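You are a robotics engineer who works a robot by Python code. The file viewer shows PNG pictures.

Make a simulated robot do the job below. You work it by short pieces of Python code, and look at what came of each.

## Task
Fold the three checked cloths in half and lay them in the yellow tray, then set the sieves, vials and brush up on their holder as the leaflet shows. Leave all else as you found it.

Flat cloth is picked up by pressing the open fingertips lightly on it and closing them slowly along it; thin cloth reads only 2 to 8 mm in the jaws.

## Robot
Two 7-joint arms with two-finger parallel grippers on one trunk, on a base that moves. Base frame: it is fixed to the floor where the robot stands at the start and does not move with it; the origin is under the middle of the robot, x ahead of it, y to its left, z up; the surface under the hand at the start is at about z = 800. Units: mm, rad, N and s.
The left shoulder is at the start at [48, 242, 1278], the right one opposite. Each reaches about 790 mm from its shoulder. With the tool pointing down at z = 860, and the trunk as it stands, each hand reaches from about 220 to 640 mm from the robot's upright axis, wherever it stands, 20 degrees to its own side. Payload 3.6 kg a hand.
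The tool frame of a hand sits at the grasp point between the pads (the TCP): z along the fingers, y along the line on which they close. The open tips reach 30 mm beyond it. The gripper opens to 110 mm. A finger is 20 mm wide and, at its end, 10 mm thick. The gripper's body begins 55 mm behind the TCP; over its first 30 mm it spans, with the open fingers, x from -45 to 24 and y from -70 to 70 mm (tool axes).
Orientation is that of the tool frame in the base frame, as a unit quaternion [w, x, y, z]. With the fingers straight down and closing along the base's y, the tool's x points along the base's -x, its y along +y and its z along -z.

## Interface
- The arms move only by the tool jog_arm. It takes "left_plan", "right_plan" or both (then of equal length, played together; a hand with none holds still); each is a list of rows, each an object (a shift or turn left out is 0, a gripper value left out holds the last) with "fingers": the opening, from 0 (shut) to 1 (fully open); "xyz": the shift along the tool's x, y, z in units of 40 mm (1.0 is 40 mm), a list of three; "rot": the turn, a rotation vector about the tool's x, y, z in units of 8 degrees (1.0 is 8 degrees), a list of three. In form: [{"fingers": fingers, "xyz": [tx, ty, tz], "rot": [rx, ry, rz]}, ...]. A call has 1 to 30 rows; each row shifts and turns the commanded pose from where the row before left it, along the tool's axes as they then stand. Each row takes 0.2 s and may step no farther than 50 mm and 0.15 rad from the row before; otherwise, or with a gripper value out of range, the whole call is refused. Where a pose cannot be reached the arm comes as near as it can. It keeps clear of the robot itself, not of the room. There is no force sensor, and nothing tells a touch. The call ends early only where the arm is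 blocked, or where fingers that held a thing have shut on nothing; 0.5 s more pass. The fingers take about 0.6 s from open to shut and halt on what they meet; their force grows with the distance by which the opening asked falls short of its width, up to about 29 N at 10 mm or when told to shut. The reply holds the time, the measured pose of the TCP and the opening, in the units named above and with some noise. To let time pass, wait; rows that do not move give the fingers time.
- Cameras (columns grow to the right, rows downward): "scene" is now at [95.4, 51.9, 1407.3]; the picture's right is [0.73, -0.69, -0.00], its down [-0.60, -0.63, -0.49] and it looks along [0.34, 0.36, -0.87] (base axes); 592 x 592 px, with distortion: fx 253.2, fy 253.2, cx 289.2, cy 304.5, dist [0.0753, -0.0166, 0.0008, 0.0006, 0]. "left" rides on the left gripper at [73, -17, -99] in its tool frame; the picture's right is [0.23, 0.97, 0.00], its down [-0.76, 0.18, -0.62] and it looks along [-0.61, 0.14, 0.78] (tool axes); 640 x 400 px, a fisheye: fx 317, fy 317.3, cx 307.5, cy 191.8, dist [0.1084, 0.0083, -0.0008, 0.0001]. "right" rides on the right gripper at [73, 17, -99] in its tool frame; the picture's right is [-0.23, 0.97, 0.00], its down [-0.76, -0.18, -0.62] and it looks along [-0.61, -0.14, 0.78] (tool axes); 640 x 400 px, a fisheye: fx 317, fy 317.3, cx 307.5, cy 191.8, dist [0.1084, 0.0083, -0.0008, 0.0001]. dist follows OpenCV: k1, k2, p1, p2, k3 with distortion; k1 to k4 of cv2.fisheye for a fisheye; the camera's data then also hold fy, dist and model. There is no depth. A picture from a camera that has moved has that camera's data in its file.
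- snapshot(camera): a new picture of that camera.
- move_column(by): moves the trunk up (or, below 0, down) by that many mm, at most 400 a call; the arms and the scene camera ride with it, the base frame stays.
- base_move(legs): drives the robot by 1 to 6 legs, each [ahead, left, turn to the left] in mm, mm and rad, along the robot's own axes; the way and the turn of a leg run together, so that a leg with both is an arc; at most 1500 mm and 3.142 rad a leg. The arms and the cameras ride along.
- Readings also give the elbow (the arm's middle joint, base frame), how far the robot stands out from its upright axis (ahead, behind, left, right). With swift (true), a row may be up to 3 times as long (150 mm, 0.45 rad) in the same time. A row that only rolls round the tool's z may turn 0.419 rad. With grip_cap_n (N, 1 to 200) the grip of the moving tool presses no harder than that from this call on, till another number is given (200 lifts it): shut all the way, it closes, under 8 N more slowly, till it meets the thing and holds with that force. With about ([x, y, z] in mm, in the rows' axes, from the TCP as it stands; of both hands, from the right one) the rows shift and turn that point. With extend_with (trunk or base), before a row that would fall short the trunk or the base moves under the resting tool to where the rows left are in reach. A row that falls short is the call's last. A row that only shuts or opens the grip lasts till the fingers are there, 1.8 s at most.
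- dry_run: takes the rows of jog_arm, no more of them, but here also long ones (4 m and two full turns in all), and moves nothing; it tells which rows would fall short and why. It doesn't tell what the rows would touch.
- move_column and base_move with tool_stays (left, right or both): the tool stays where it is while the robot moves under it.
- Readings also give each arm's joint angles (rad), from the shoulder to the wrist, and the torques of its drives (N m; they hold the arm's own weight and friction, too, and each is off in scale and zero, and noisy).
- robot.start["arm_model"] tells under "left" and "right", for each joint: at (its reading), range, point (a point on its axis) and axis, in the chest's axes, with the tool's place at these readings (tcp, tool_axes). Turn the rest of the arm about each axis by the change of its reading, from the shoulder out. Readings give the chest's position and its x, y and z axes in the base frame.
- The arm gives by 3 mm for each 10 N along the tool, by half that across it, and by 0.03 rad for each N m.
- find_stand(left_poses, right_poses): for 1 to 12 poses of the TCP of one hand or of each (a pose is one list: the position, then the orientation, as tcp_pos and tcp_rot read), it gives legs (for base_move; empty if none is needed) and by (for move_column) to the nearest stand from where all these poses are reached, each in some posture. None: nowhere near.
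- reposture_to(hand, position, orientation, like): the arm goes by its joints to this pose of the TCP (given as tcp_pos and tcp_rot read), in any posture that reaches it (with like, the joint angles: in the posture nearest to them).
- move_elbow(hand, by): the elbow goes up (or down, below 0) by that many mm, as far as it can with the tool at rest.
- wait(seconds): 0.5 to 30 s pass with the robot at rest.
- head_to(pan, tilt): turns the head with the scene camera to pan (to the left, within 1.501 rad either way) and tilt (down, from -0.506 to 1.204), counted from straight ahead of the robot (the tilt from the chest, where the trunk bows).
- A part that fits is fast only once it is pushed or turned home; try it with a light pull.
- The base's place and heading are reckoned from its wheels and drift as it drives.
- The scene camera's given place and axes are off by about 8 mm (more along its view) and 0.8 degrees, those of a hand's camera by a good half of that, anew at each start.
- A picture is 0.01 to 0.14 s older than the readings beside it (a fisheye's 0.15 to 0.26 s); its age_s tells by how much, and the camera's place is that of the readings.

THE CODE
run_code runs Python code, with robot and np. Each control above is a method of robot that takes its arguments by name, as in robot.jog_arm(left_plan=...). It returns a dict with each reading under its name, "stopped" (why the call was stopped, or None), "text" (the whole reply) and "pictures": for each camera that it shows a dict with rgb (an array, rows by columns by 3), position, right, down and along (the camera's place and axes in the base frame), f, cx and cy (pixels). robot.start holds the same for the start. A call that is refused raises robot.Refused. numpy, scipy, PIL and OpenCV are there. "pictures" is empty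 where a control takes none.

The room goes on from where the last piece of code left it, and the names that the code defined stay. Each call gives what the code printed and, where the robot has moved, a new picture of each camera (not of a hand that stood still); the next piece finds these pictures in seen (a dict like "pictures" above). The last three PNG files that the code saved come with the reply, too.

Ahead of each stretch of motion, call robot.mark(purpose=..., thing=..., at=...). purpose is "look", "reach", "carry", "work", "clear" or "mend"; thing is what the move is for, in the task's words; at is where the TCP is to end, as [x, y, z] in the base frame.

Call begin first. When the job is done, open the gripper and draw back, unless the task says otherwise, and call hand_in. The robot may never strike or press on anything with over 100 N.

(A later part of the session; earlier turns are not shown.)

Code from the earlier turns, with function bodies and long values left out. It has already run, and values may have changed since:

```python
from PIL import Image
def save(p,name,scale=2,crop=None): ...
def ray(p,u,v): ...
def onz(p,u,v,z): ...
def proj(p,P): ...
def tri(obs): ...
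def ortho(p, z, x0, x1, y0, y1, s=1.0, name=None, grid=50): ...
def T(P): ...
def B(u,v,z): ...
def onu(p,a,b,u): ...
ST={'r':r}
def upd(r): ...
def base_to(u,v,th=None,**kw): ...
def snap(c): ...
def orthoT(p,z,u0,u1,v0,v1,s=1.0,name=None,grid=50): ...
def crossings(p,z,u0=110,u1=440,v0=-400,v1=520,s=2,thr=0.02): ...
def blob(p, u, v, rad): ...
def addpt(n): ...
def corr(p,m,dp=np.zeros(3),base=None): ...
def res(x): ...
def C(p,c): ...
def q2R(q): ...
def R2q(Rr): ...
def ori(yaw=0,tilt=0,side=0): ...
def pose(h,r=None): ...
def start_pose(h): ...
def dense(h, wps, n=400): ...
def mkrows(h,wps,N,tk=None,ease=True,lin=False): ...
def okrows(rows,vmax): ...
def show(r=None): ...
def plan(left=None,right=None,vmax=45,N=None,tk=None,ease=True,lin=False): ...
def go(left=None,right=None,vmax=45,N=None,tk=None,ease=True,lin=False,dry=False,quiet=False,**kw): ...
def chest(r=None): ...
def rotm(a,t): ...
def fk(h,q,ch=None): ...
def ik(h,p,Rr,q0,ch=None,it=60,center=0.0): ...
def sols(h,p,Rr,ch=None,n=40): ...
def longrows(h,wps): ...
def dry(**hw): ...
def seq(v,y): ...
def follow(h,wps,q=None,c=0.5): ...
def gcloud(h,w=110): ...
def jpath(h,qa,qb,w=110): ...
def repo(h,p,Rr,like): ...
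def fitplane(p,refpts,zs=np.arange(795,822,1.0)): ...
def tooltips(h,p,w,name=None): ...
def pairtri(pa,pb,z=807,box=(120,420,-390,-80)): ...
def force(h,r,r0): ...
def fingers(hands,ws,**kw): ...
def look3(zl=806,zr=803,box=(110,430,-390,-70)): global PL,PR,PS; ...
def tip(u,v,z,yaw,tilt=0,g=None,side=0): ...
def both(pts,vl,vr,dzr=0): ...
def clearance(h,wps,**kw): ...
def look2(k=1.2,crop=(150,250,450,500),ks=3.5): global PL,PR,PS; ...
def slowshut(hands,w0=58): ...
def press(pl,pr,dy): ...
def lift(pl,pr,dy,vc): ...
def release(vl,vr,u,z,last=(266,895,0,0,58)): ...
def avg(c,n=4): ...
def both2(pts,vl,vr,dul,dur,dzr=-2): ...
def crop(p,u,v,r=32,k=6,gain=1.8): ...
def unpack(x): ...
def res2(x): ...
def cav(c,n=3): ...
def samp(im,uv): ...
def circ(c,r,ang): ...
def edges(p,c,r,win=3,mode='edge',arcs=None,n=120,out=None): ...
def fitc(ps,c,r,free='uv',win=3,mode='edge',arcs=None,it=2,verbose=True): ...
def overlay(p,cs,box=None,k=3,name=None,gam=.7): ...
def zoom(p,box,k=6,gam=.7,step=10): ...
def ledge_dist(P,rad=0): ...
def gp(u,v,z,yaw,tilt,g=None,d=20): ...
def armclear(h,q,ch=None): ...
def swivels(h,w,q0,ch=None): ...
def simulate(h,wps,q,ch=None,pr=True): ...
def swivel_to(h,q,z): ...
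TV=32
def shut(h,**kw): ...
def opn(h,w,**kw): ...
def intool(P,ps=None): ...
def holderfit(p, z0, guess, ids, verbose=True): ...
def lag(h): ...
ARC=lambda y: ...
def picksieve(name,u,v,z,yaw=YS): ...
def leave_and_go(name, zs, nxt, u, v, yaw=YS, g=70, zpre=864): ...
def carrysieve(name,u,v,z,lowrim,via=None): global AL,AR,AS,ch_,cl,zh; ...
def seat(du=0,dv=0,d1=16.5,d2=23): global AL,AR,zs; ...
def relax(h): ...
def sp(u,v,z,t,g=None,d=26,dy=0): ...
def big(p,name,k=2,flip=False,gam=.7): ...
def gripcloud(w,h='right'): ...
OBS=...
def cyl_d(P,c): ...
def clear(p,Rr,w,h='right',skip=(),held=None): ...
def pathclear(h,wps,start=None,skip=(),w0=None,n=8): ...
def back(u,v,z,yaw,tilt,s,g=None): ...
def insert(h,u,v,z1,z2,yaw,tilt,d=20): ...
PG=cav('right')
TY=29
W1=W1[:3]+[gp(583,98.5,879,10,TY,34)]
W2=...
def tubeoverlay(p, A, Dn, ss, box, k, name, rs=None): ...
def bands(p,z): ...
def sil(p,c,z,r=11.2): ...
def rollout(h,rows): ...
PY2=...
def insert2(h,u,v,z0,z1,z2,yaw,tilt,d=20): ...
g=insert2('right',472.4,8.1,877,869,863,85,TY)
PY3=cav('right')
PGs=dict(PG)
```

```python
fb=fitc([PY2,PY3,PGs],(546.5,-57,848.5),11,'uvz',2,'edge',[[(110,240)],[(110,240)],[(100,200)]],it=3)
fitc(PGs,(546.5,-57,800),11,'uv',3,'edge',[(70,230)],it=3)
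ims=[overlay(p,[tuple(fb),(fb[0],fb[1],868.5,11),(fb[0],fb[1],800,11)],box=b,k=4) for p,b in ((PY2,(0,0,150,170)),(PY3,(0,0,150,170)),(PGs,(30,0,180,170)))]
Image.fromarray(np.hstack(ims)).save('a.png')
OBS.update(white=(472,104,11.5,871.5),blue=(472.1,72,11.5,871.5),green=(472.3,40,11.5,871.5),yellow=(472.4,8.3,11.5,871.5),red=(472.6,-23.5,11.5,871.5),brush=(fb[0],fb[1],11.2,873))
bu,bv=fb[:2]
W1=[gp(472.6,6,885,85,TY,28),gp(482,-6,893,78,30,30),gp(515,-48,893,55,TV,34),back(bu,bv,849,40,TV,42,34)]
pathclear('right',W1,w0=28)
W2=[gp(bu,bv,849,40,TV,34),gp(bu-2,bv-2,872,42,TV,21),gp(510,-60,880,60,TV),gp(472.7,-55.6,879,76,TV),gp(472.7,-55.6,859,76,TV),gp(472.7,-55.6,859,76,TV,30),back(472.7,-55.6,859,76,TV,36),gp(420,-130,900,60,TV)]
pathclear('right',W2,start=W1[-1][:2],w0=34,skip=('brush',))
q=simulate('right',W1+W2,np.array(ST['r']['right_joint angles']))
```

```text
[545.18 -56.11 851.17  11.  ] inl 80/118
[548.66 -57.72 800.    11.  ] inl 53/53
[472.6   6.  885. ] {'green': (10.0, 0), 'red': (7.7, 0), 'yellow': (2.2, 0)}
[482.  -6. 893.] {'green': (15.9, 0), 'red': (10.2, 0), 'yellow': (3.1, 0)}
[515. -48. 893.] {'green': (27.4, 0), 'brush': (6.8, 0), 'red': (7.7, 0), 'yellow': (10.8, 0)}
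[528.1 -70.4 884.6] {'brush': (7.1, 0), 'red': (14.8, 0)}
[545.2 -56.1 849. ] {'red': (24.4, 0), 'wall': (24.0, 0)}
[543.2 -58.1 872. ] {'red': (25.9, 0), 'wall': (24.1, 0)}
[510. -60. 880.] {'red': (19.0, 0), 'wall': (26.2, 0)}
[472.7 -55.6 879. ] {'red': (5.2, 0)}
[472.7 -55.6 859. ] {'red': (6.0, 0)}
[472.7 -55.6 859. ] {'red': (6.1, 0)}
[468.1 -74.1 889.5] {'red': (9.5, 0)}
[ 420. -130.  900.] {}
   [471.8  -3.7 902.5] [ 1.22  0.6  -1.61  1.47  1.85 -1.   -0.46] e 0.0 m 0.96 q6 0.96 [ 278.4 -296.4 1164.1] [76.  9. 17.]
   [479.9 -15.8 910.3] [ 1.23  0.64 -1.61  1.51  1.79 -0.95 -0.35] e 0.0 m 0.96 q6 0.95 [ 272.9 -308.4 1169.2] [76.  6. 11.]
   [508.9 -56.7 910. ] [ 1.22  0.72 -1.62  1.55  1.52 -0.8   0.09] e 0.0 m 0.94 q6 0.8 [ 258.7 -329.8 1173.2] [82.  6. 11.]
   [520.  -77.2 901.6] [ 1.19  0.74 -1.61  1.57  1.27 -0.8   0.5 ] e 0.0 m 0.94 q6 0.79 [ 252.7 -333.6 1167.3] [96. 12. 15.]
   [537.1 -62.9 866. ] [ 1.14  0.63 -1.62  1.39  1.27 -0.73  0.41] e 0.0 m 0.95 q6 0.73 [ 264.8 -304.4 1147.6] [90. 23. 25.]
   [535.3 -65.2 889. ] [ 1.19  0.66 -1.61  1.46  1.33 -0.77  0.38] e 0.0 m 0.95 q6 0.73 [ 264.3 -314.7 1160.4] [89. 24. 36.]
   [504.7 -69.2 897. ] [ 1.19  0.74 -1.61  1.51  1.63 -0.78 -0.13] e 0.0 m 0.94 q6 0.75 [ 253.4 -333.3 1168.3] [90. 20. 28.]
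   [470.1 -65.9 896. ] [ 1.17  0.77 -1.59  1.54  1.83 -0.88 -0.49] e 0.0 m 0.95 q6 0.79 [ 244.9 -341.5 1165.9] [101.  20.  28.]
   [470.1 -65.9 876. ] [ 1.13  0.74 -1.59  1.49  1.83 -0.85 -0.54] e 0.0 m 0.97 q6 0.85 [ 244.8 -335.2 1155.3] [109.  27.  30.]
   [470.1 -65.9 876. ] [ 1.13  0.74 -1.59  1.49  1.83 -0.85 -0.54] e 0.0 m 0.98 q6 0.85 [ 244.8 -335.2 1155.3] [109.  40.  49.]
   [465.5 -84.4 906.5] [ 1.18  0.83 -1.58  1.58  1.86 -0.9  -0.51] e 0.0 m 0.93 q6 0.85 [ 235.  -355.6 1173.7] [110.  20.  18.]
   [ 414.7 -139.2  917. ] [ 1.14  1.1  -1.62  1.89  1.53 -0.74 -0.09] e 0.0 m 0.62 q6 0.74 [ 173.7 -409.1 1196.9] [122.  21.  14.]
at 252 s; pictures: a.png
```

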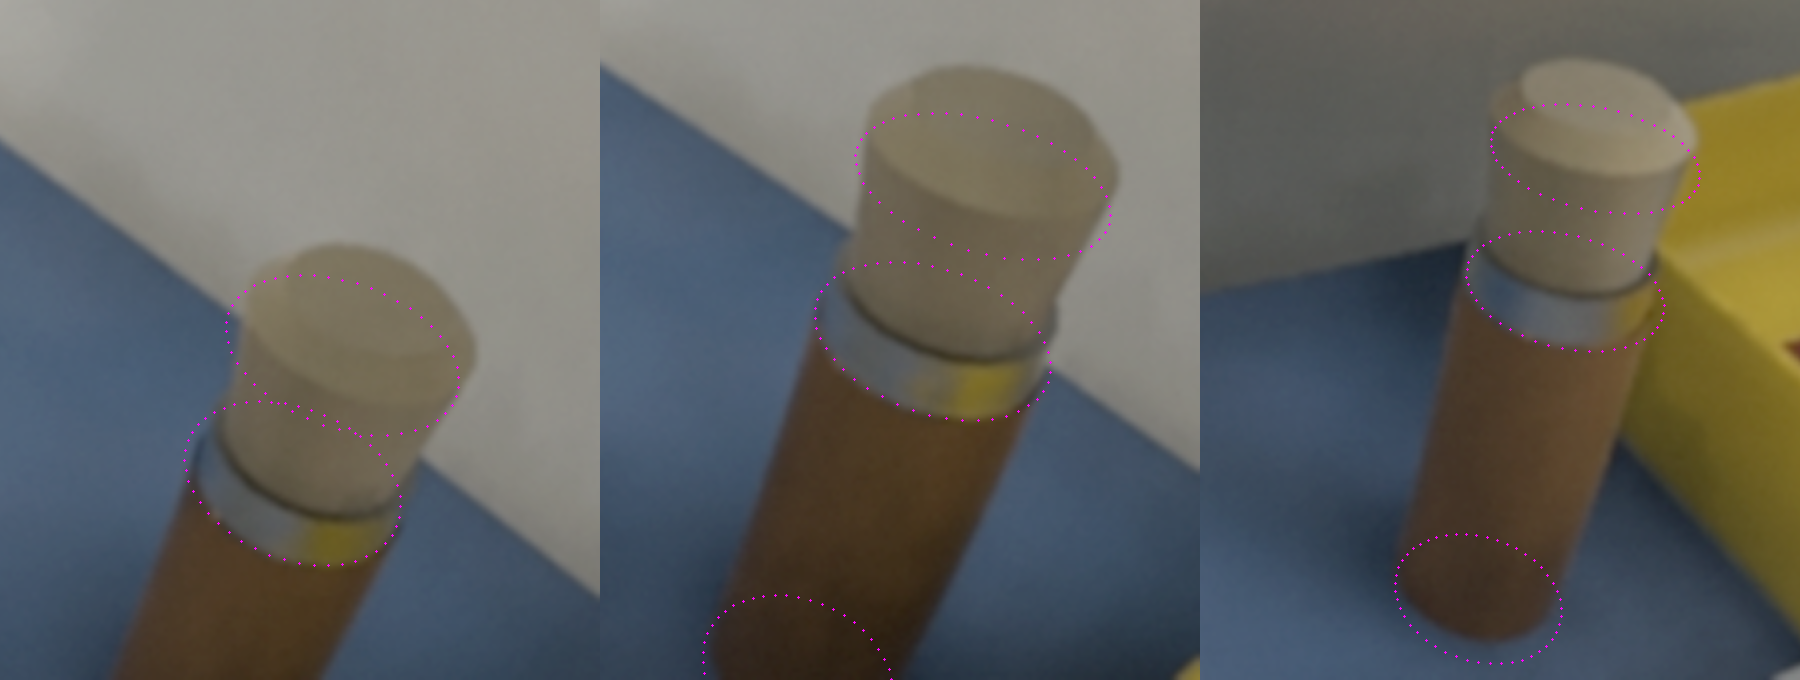

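```python
bu,bv=547,-57; OBS['brush']=(bu,bv,11.5,875)
W1=[gp(472.6,6,885,85,TY,28),gp(480,-8,893,79,30,30),gp(506,-56,893,56,TV,34),back(bu,bv,849,40,TV,40,36)]
pathclear('right',W1,w0=28)
go(right=W1,N=12,dry=True)
robot.mark(purpose='clear',thing='yellow vial',at=[float(x) for x in W1[0][0]])
opn('right',28)
robot.mark(purpose='reach',thing='brush',at=[float(x) for x in gp(bu,bv,849,40,TV)[0]])
go(right=W1,N=12)
PB=cav('right')
fb0=fitc(PB,(bu,bv,800),10.8,'uv',3,'edge',[(130,310)],it=3)
overlay(PB,[(bu,bv,z,11) for z in (800,850,872)],box=(220,0,420,200),k=5,name='a.png');
```

```text
[472.6   6.  885. ] {'green': (10.0, 0), 'red': (7.7, 0), 'yellow': (2.2, 0)}
[480.  -8. 893.] {'green': (16.2, 0), 'red': (9.5, 0), 'yellow': (3.4, 0)}
[506. -56. 893.] {'brush': (11.8, 0), 'red': (7.7, 0), 'yellow': (12.3, 0)}
[530.8 -70.6 882.9] {'brush': (6.7, 0), 'red': (14.5, 0)}
12 rows: every row is in reach
left [319.7 267.7 962.7] grip 33.8 err [ 1.3 -0.1 -0.7] [-0.001 -0.001 -0.002] q [-0.016, 0.867, -0.653, 2.51, 0.501, -1.34, 1.054] elb [  42.4  567.4 1062. ] tq [3.4, 2.08, 4.29, 6.68, -0.27, 0.29, 0.09]
right [471.5  -2.  880.2] grip 27.8 err [-0.  -0.4 -0.3] [-0.006 -0.001 -0.004] q [1.182, 0.569, -1.616, 1.426, 1.819, -0.965, -0.492] elb [ 277.8 -289.2 1153.1] tq [16.6, 0.02, 6.41, 2.07, 0.44, 0.16, 0.02]
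t 252.6 stopped None chest [  14.5   99.4 1280.1]
12 rows
left [319.7 267.6 962.7] grip 33.8 err [ 1.4 -0.2 -0.7] [-0.001 -0.001 -0.002] q [-0.016, 0.867, -0.653, 2.51, 0.501, -1.34, 1.054] elb [  42.4  567.4 1062. ] tq [3.67, 2.16, 4.32, 7.03, -0.33, 0.3, 0.13]
right [522.8 -77.7 900.2] grip 34.8 err [ 0.2 -0.3  0.3] [0.001 0.002 0.003] q [1.175, 0.733, -1.583, 1.559, 1.281, -0.812, 0.469] elb [ 252.3 -332.2 1163.9] tq [16.15, 1.09, 6.56, 1.96, 0.14, 0.23, 0.04]
t 255.5 stopped None chest [  14.6   99.3 1280.1]
[547.22 -53.5  800.    10.8 ] inl 50/60
at 255 s; pictures: scene, right, a.png
```

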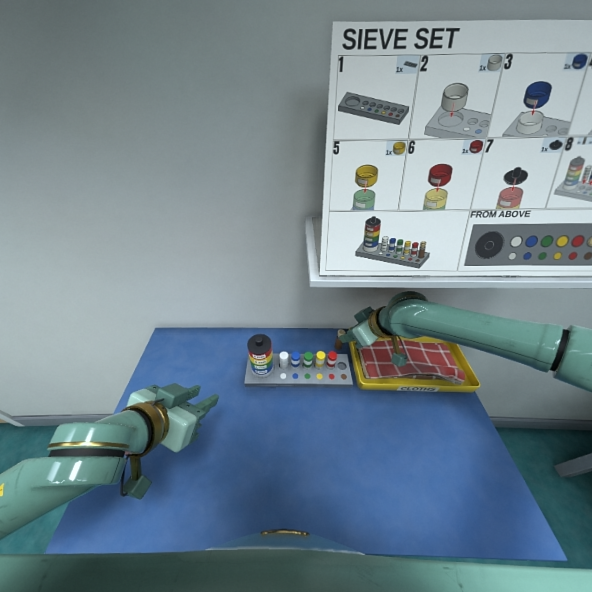

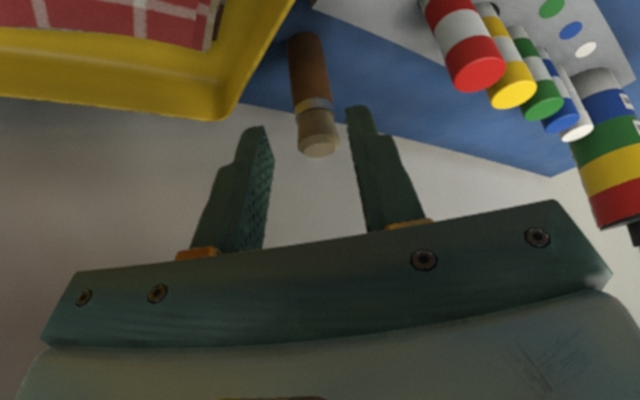

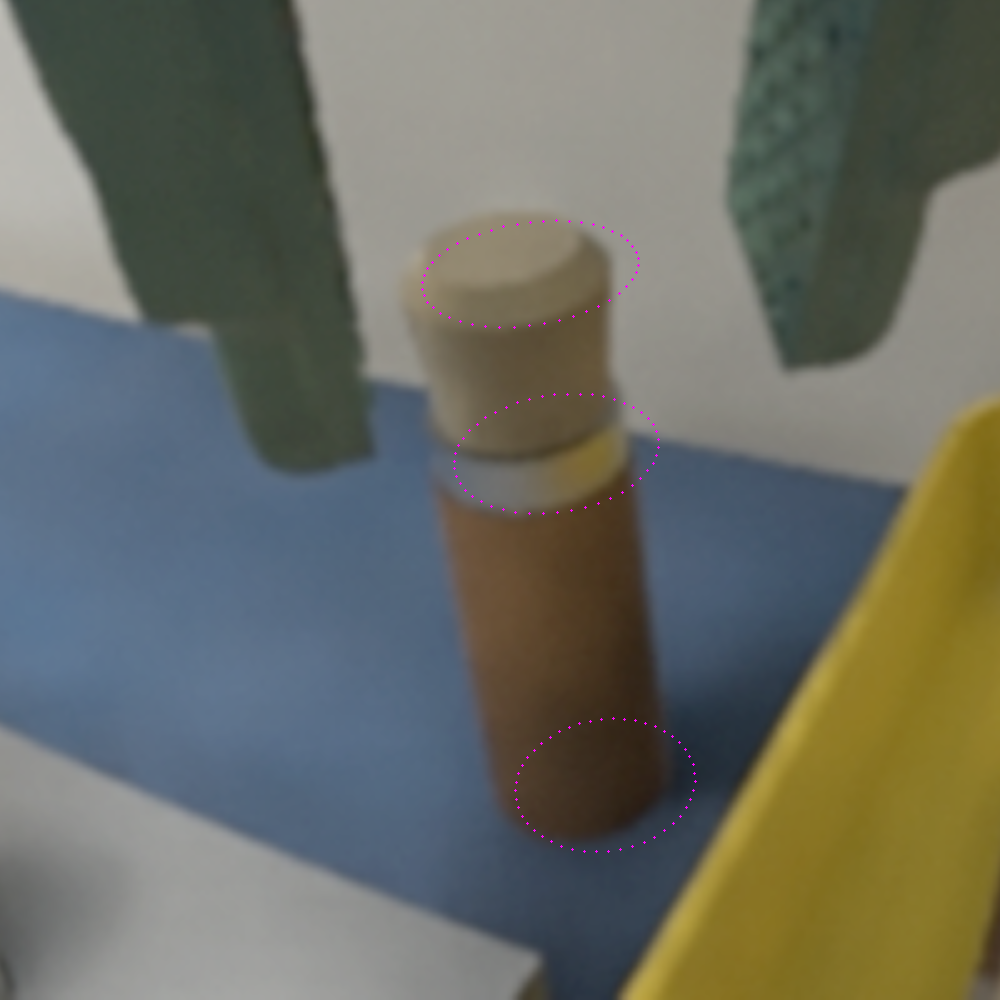

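```python
rows=[];rhs=[]
for nm,p,zs in (('PB',PB,(815,830,842)),('PY2',PY2,(840,844)),('PY3',PY3,(830,842)),('PGs',PGs,(815,830))):
    for z in zs:
        o,w,c=sil(p,(546,-54.5),z); cam=T(p['position'])[:2]; d=c-cam; d/=np.linalg.norm(d); n=np.array([-d[1],d[0]]); print(nm,z,o,w,c,np.degrees(np.arctan2(d[1],d[0])).round(1))
        rows.append(n); rhs.append(n@c)
print(np.linalg.lstsq(np.array(rows),np.array(rhs),rcond=None)[0])
for z in (849,850,851,852): fitc(PB,(546-(z-850.5),-54.5-(z-850.5)*.7,z),10.6,'uv',2,'edge',[(150,290)],it=3)
print(holderfit(PB,820.5,(440.5,104.5,0,31.9),[0,1,2]))
a=orthoT(PB,832,480,620,-140,-20,6,'a.png',10)
```

```text
PB 815 0.15 20.8 [545.91 -54.38] 35.2
PB 830 0.05 20.7 [545.97 -54.46] 35.2
PB 842 0.05 20.8 [545.97 -54.46] 35.2
PY2 840 -1.77 21.15 [546.79 -56.09] 25.7
PY2 844 -1.72 21.35 [546.77 -56.04] 25.7
PY3 830 -0.87 21.35 [546.4  -55.28] 26.9
PY3 842 -0.97 21.15 [546.45 -55.37] 26.9
PGs 815 -0.7 20.4 [545.52 -55.01] -43.4
PGs 830 -1.1 21.3 [545.25 -55.3 ] -43.6
[545.56366838 -55.58114834]
[547.03 -53.89 849.    10.6 ] inl 41/44
[545.93 -54.65 850.    10.6 ] inl 40/45
[544.82 -55.42 851.    10.6 ] inl 40/46
[543.74 -56.2  852.    10.6 ] inl 39/46
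dots [[438.46 107.64 820.5    8.24]
 [438.68  74.82 820.5    7.71]
 [438.87  42.73 820.5    7.79]] pitch 32.46 z 822.68
(np.float64(822.6794720118583), array([438.30559346, 103.32981482]), array([  0.20166628, -31.89936254]))
at 255 s; pictures: a.png
```

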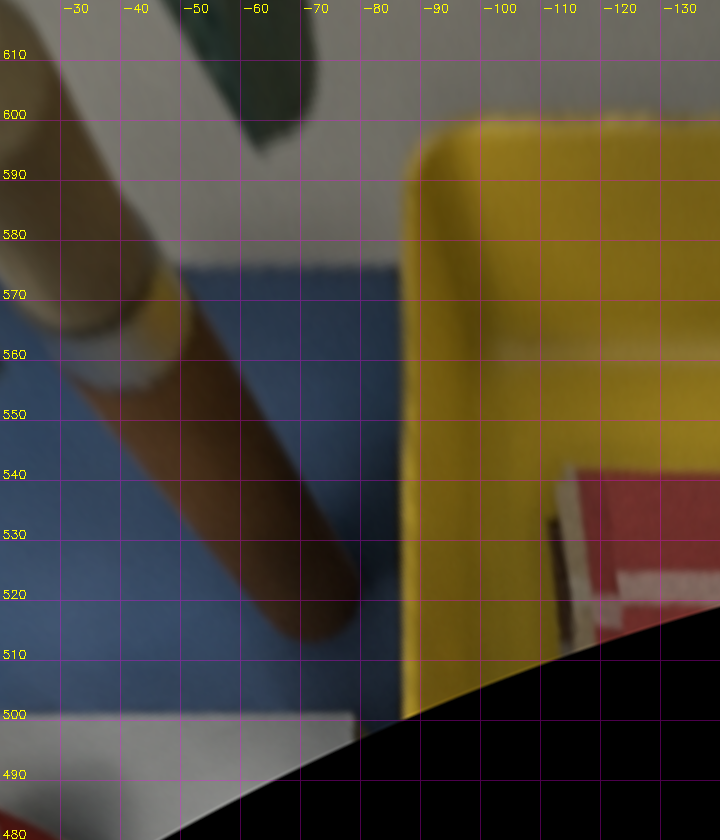

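```python
bu,bv=545.7,-54.6
r0=ST['r']
go(right=[back(bu,bv,850,40,TV,18,36),gp(bu,bv,850,40,TV,36)],N=5,quiet=True)
print(force('right',ST['r'],r0))
shut('right',grip_cap_n=15)
BRpose=pose('right'); t,Rr=BRpose; gB=T(t+Rr.apply([0,0,20.])); print('gp',gB)
if 17<ST['r']['right_grip_width']<24:
    W2=[gp(bu-2,bv-2,873,42,TV),gp(510,-61,882,60,TV),gp(472.6,-55.6,880,78,TV)]
    robot.mark(purpose='carry',thing='brush',at=[float(x) for x in gp(472.6,-55.6,860,78,TV)[0]])
    go(right=W2,N=11)
PB2=cav('right'); t,Rr=pose('right'); g=T(t+Rr.apply([0,0,20.])); print('gp',g)
hb=fitc(PB2,(472.6,-55.5,820.5),12,'uvr',3,'out+',[(160,345)],it=3)
print(holderfit(PB2,820.5,(440.5,104.3,0,31.9),[3,4,5]))
print([sil(PB2,g[:2],g[2]+dz) for dz in (-20,-30)])
overlay(PB2,[tuple(hb),(g[0],g[1],g[2]-50,10.5,(0,255,0)),(g[0],g[1],g[2],10.6,(0,255,0))],box=(200,0,420,220),k=5,name='a.png');
```

```text
[ 2.   0.2 -1.6]
left [319.6 267.7 962.7] grip 33.8 err [ 1.2 -0.1 -0.7] [-0.001 -0.002 -0.004] q [-0.017, 0.867, -0.653, 2.508, 0.499, -1.34, 1.054] elb [  42.5  567.3 1063.1] tq [3.48, 2.19, 4.42, 6.88, -0.35, 0.24, 0.02]
right [538.1 -62.  867.6] grip 21.1 err [ 0.5 -0.6  0.6] [ 0.002  0.003 -0.003] q [1.145, 0.623, -1.609, 1.393, 1.276, -0.735, 0.412] elb [ 265.8 -303.7 1147.8] tq [15.91, 0.22, 6.07, 1.98, 0.07, 0.26, 0.02]
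t 257.9 stopped None chest [  14.3   99.4 1280.4]
gp [546.2 -55.2 850.6]
11 rows
left [319.8 267.7 962.6] grip 33.8 err [ 1.4 -0.1 -0.8] [-0.001 -0.001 -0.002] q [-0.017, 0.867, -0.653, 2.508, 0.499, -1.34, 1.054] elb [  42.5  567.2 1062. ] tq [3.59, 2.05, 4.36, 6.84, -0.31, 0.27, 0.15]
right [470.8 -65.9 896.9] grip 21.1 err [ 0.4  0.1 -0.1] [-0.    -0.002 -0.003] q [1.152, 0.764, -1.555, 1.532, 1.852, -0.915, -0.525] elb [ 245.2 -340.6 1163.2] tq [15.37, 1.79, 6.35, 2.59, 0.3, 0.34, 0.06]
t 260.6 stopped None chest [  14.6   99.4 1280.3]
gp [473.1 -55.6 879.9]
[472.04 -53.93 820.5   12.09] inl 60/60
dots [[439.92   9.87 820.5    7.17]
 [440.08 -21.89 820.5    7.49]
 [440.25 -53.74 820.5    7.75]] pitch 31.8 z 820.12
(np.float64(820.1217732292871), array([439.43840377, 106.13126313]), array([  0.1668876 , -31.89956345]))
[(np.float64(0.38), np.float64(21.25), array([472.75, -55.47])), (np.float64(3.08), np.float64(26.55), array([470.21, -54.56]))]
at 261 s; pictures: scene, right, a.png
```

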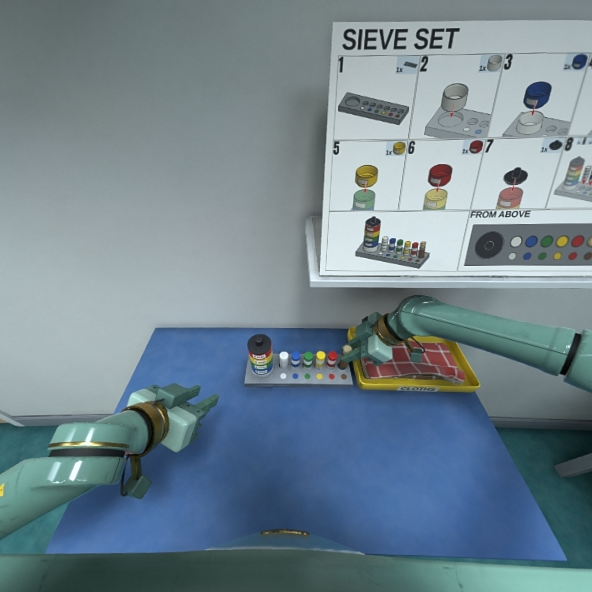

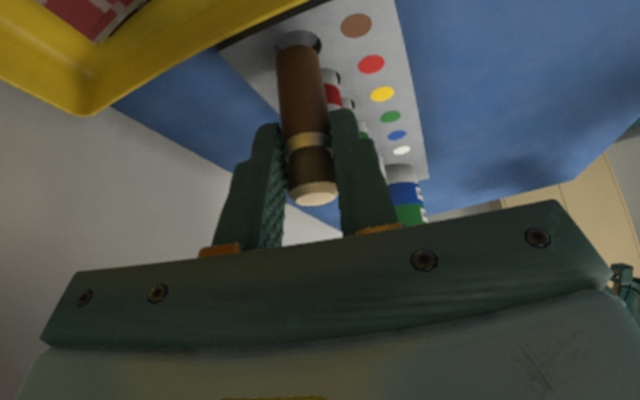

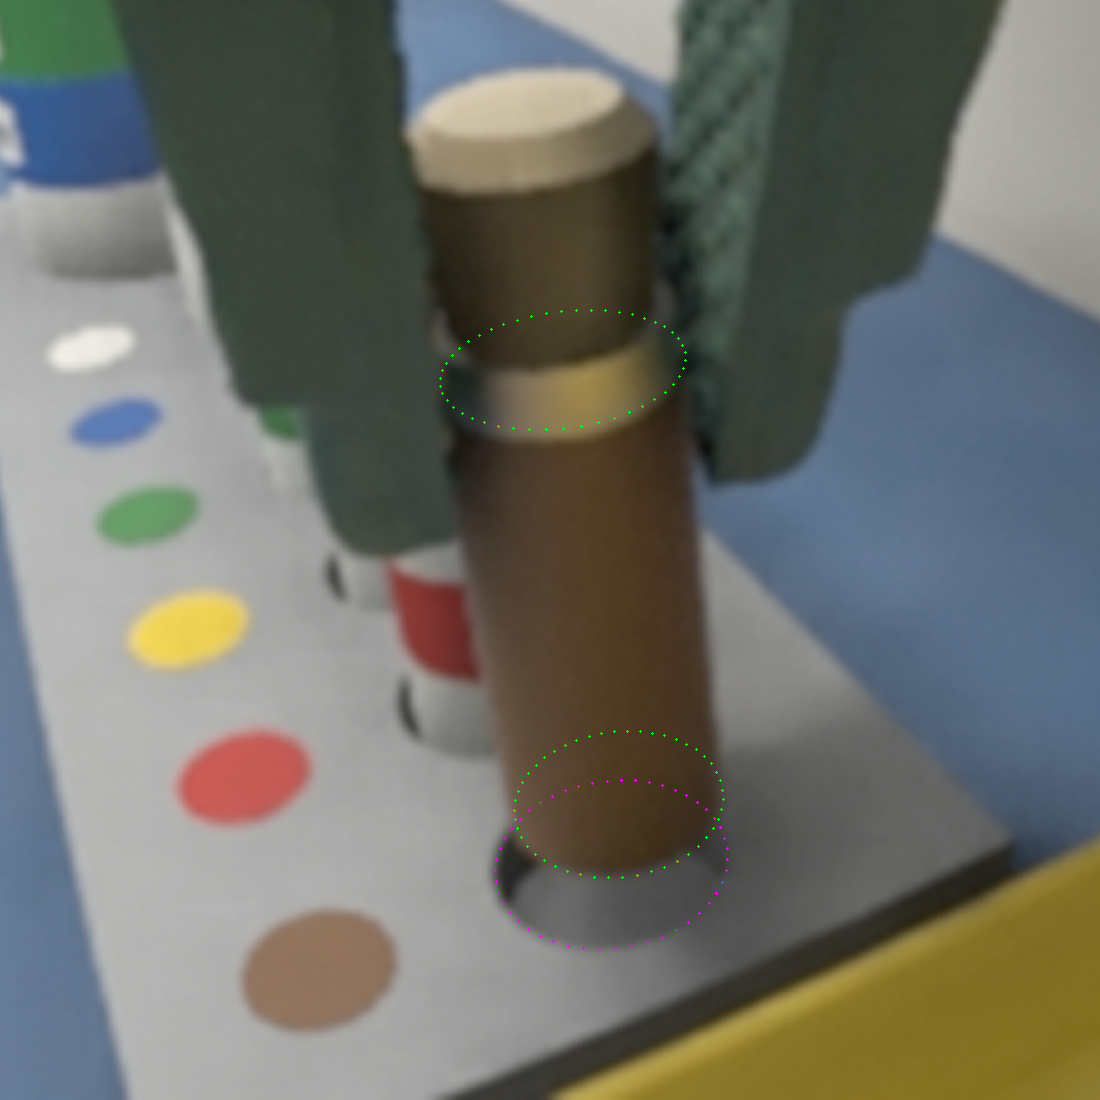

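```python
g=insert2('right',471.8,-54.2,874,866,860.2,78,TV)
PB3=cav('right')
overlay(PB3,[tuple(hb),(g[0],g[1],g[2],10.6,(0,255,0))],box=(200,0,420,220),k=5,name='a.png');
OBS['brush']=(472,-54,11,886)
W3=[back(471.8,-54.2,861,78,TV,20,32),back(471.8,-54.2,858,76,TV+2,42,40),gp(425,-150,898,60,36,50),gp(335,-235,925,35,40,60)]
pathclear('right',W3,w0=32)
q=simulate('right',W3,np.array(ST['r']['right_joint angles']))
```

```text
lag 0.04 [-1.7 -1.5  2.1]
lag 0.74 [-0.2 -0.7  1.7]
gp [472.2 -54.  860.9]
left [319.8 267.7 962.7] grip 33.8 err [ 1.4 -0.1 -0.7] [-0.001 -0.001 -0.002] q [-0.017, 0.866, -0.653, 2.506, 0.497, -1.337, 1.052] elb [  42.2  566.3 1062.9] tq [3.51, 2.35, 4.24, 6.86, -0.31, 0.31, 0.1]
right [470.  -64.4 877.9] grip 21.1 err [0.4 0.2 0.7] [-0.    -0.002 -0.003] q [1.129, 0.74, -1.58, 1.484, 1.85, -0.867, -0.572] elb [ 245.6 -333.7 1156. ] tq [14.69, 1.45, 5.9, 2.51, 0.3, 0.18, 0.1]
t 262.5 stopped None chest [  14.2   99.1 1281.1]
[469.6 -64.6 878. ] {'brush': (4.8, 0), 'red': (9.1, 0)}
[466.1 -77.  892.8] {'brush': (5.3, 0), 'red': (19.8, 0)}
[ 425. -150.  898.] {'brush': (17.2, 0)}
[ 335. -235.  925.] {}
   [467.4 -74.9 894.9] [ 1.16  0.78 -1.58  1.53  1.88 -0.9  -0.56] e 0.0 m 0.98 q6 0.87 [ 241.2 -345.5 1166.1] [109.  27.  30.]
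   [463.4 -87.8 909.4] [ 1.16  0.85 -1.56  1.59  1.89 -0.88 -0.56] e 0.0 m 0.92 q6 0.88 [ 228.9 -361.1 1173. ] [113.  22.  19.]
   [ 419.1 -160.2  914.2] [ 1.09  1.14 -1.58  1.84  1.66 -0.65 -0.33] e 0.0 m 0.67 q6 0.65 [ 159.1 -416.7 1196.8] [128.  24.  19.]
   [ 324.5 -242.4  940.3] [ 0.87  1.58 -1.57  2.21  0.74 -0.34  0.59] e 0.0 m 0.3 q6 0.34 [  44.8 -455.7 1262.1] [213.  58.  34.]
at 262 s; pictures: scene, right, a.png
```

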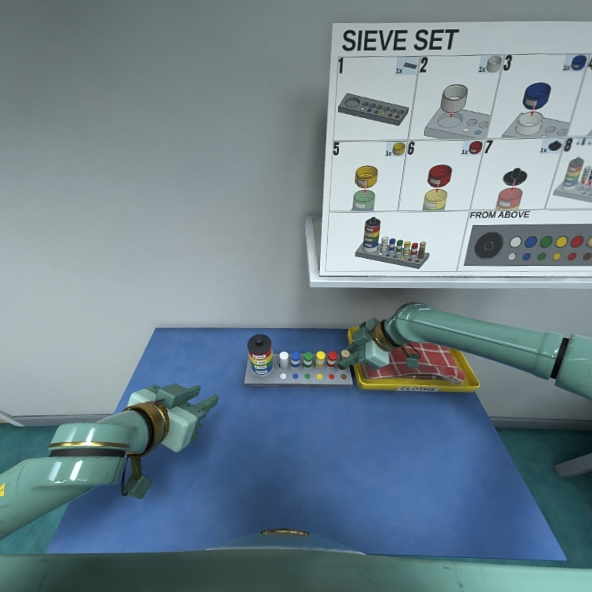

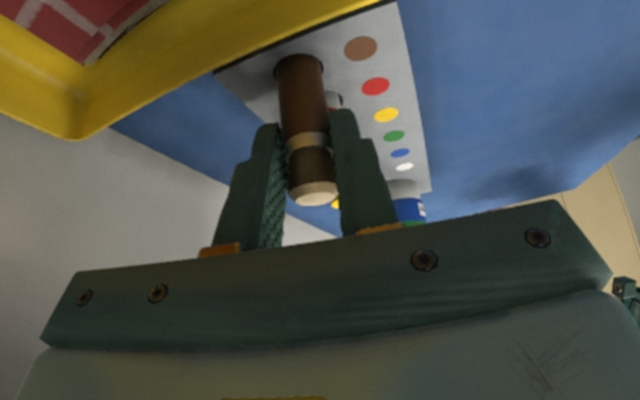

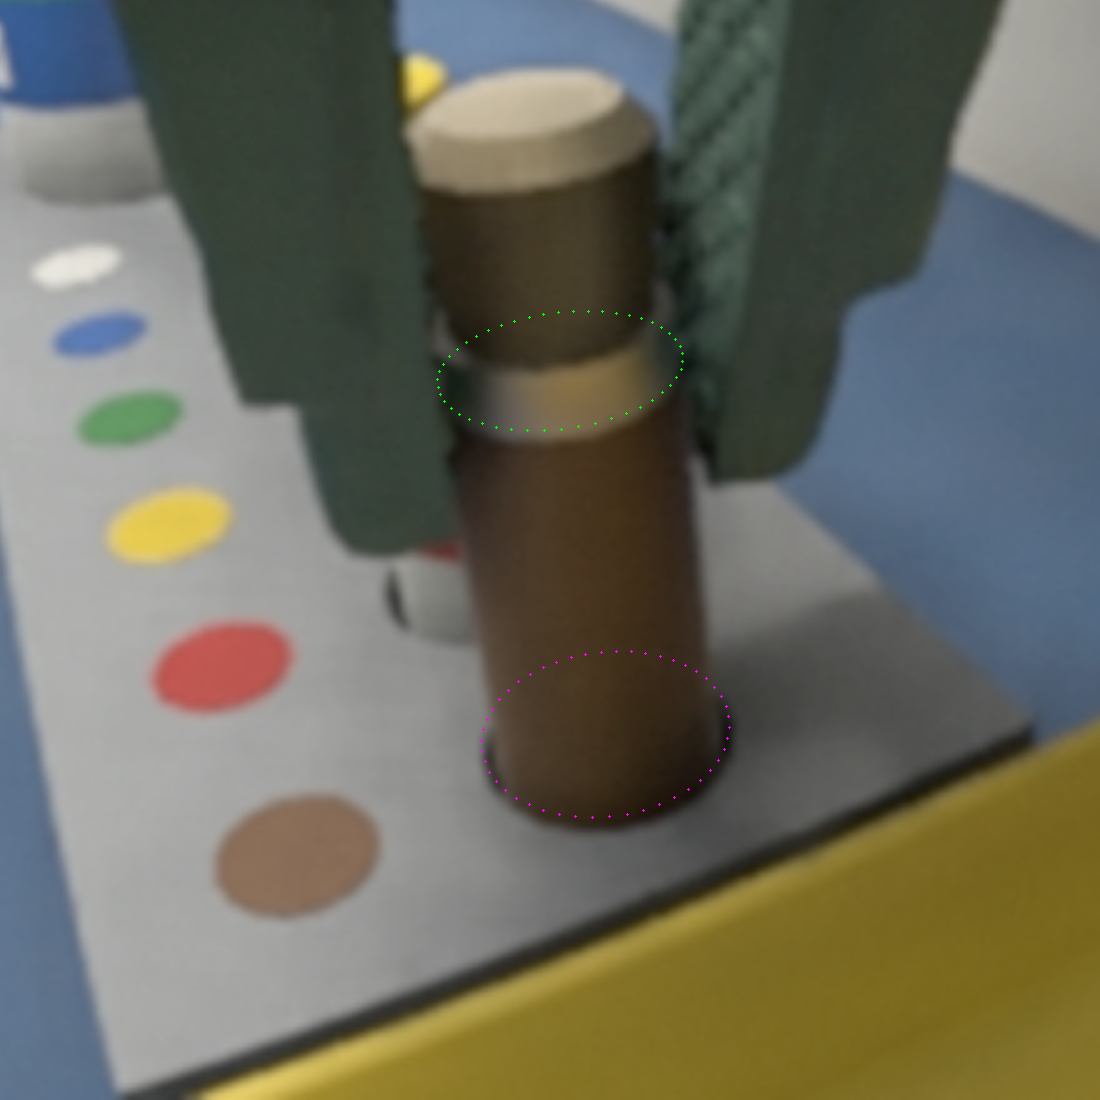

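```python
W3=[back(471.8,-54.2,861,78,TV,20,32),back(471.8,-54.2,858,76,TV+2,42,40),gp(420,-145,898,60,34,50),gp(325,-215,915,35,32,60)]
go(right=W3,N=14,dry=True)
robot.mark(purpose='clear',thing='brush',at=[float(x) for x in W3[-1][0]])
opn('right',32)
go(right=W3,N=14)
PF=cav('scene',5); PLf=cav('left',5); PRf=cav('right',5)
Image.fromarray(zoom(PF,(235,315,490,400),6)).save('a.png')
Image.fromarray(zoom(PF,(315,20,592,280),5)).save('b.png')
overlay(PLf,[],box=(0,0,340,200),k=4,name='c.png');
```

```text
14 rows: every row is in reach
left [319.7 267.7 962.7] grip 33.8 err [ 1.3 -0.1 -0.7] [-0.001 -0.001 -0.002] q [-0.017, 0.866, -0.653, 2.506, 0.497, -1.337, 1.052] elb [  42.2  566.3 1062.9] tq [3.7, 2.22, 4.27, 6.67, -0.32, 0.26, 0.11]
right [469.  -64.5 877.4] grip 32.2 err [-0.6  0.   0.2] [-0.    -0.002 -0.003] q [1.127, 0.74, -1.58, 1.485, 1.847, -0.866, -0.571] elb [ 245.4 -334.4 1156.1] tq [15.09, 1.33, 6.39, 2.26, 0.41, 0.2, 0.02]
t 263.0 stopped None chest [  14.2   99.1 1281. ]
14 rows
left [319.6 267.5 962.7] grip 33.8 err [ 1.3 -0.3 -0.7] [-0.001 -0.001 -0.002] q [-0.017, 0.866, -0.653, 2.506, 0.497, -1.337, 1.052] elb [  42.2  566.3 1062.9] tq [3.69, 1.74, 4.13, 6.95, -0.32, 0.23, 0.11]
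right [ 316.4 -221.9  931.7] grip 60.0 err [ 0.1 -0.8 -0.3] [-0.003  0.     0.   ] q [0.885, 1.513, -1.546, 2.269, 0.88, -0.627, 0.653] elb [  61.3 -452.5 1248.1] tq [6.67, 5.82, 4.78, 2.67, 0.1, 0.19, 0.01]
t 266.4 stopped None chest [  14.1   98.9 1281. ]
at 266 s; pictures: scene, right, a.png, b.png, c.png
```

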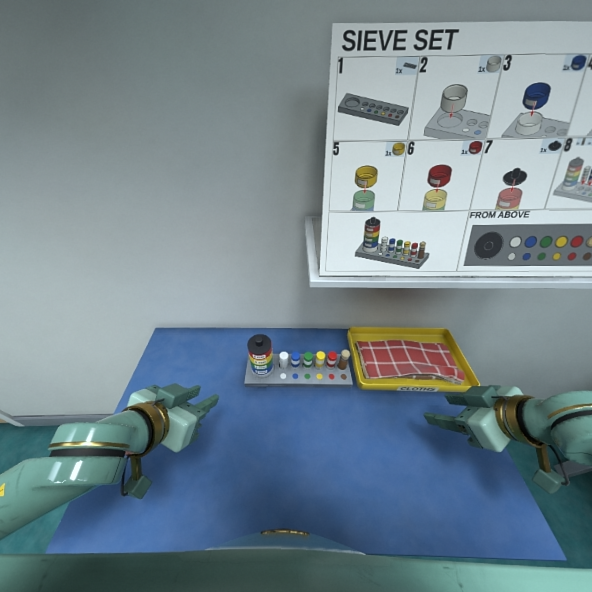

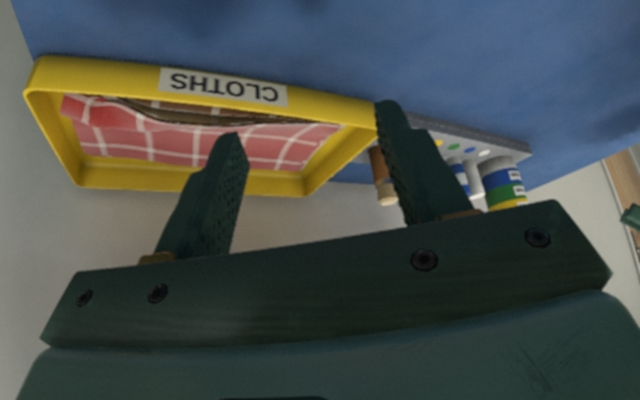

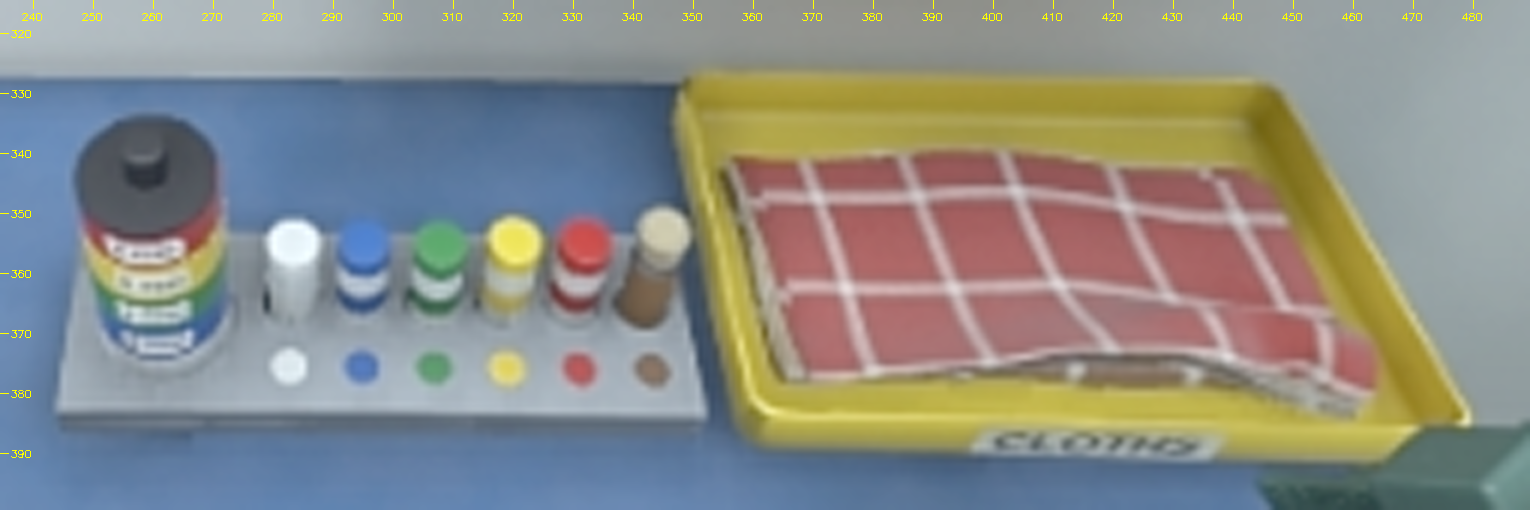

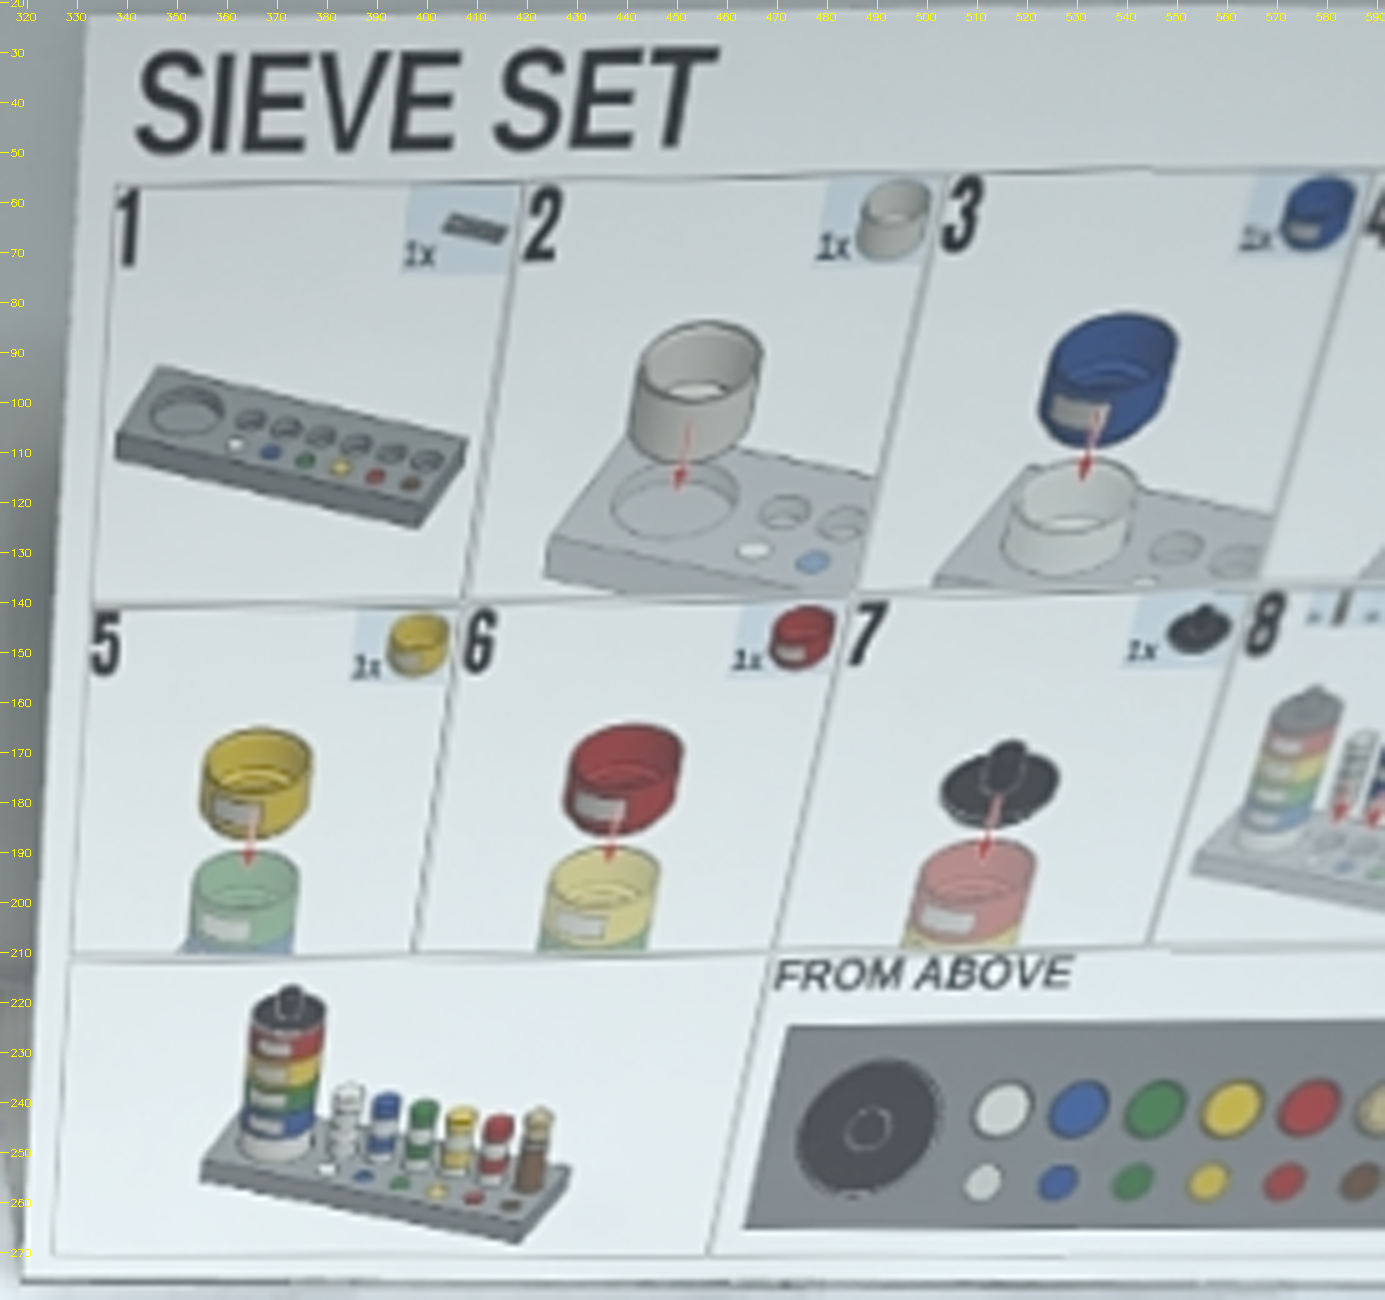

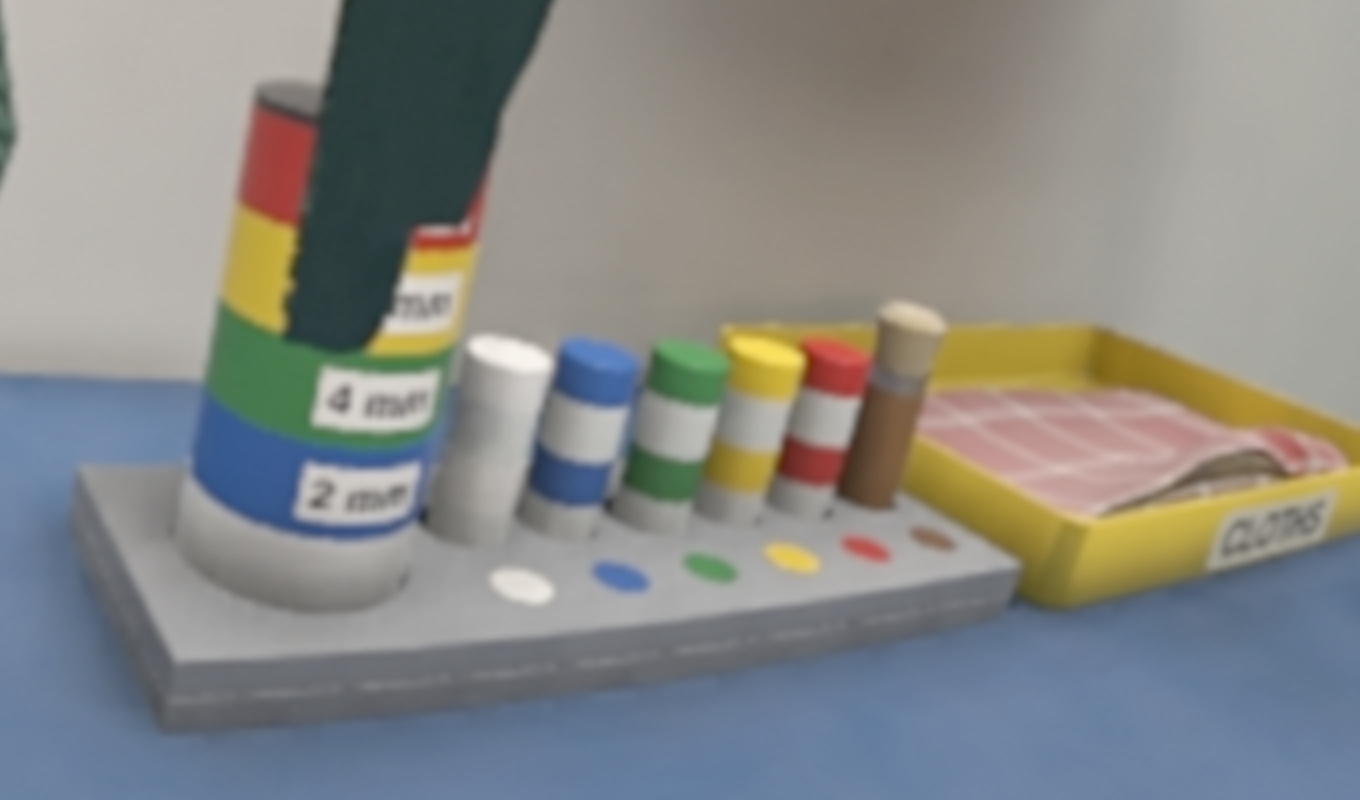

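```python
Image.fromarray(zoom(PRf,(20,50,340,200),5)).save('a.png')
Image.fromarray(zoom(PLf,(0,40,130,125),11)).save('b.png')
Image.fromarray(zoom(PF,(390,335,480,395),15,step=5)).save('c.png')
for i,nm in enumerate(('white','blue','green','yellow','red')):
    print(nm,end=' '); fitc(PF,(471.5,105.5-31.9*i,872),11.3,'uv',4,'edge',[(-100,100)],it=3)
```

```text
white [472.23 105.07 872.    11.3 ] inl 63/67
blue [471.59  74.6  872.    11.3 ] inl 55/67
green [471.58  41.48 872.    11.3 ] inl 53/64
yellow [474.7    9.04 872.    11.3 ] inl 67/67
red [472.39 -20.98 872.    11.3 ] inl 55/67
at 266 s; pictures: a.png, b.png, c.png
```

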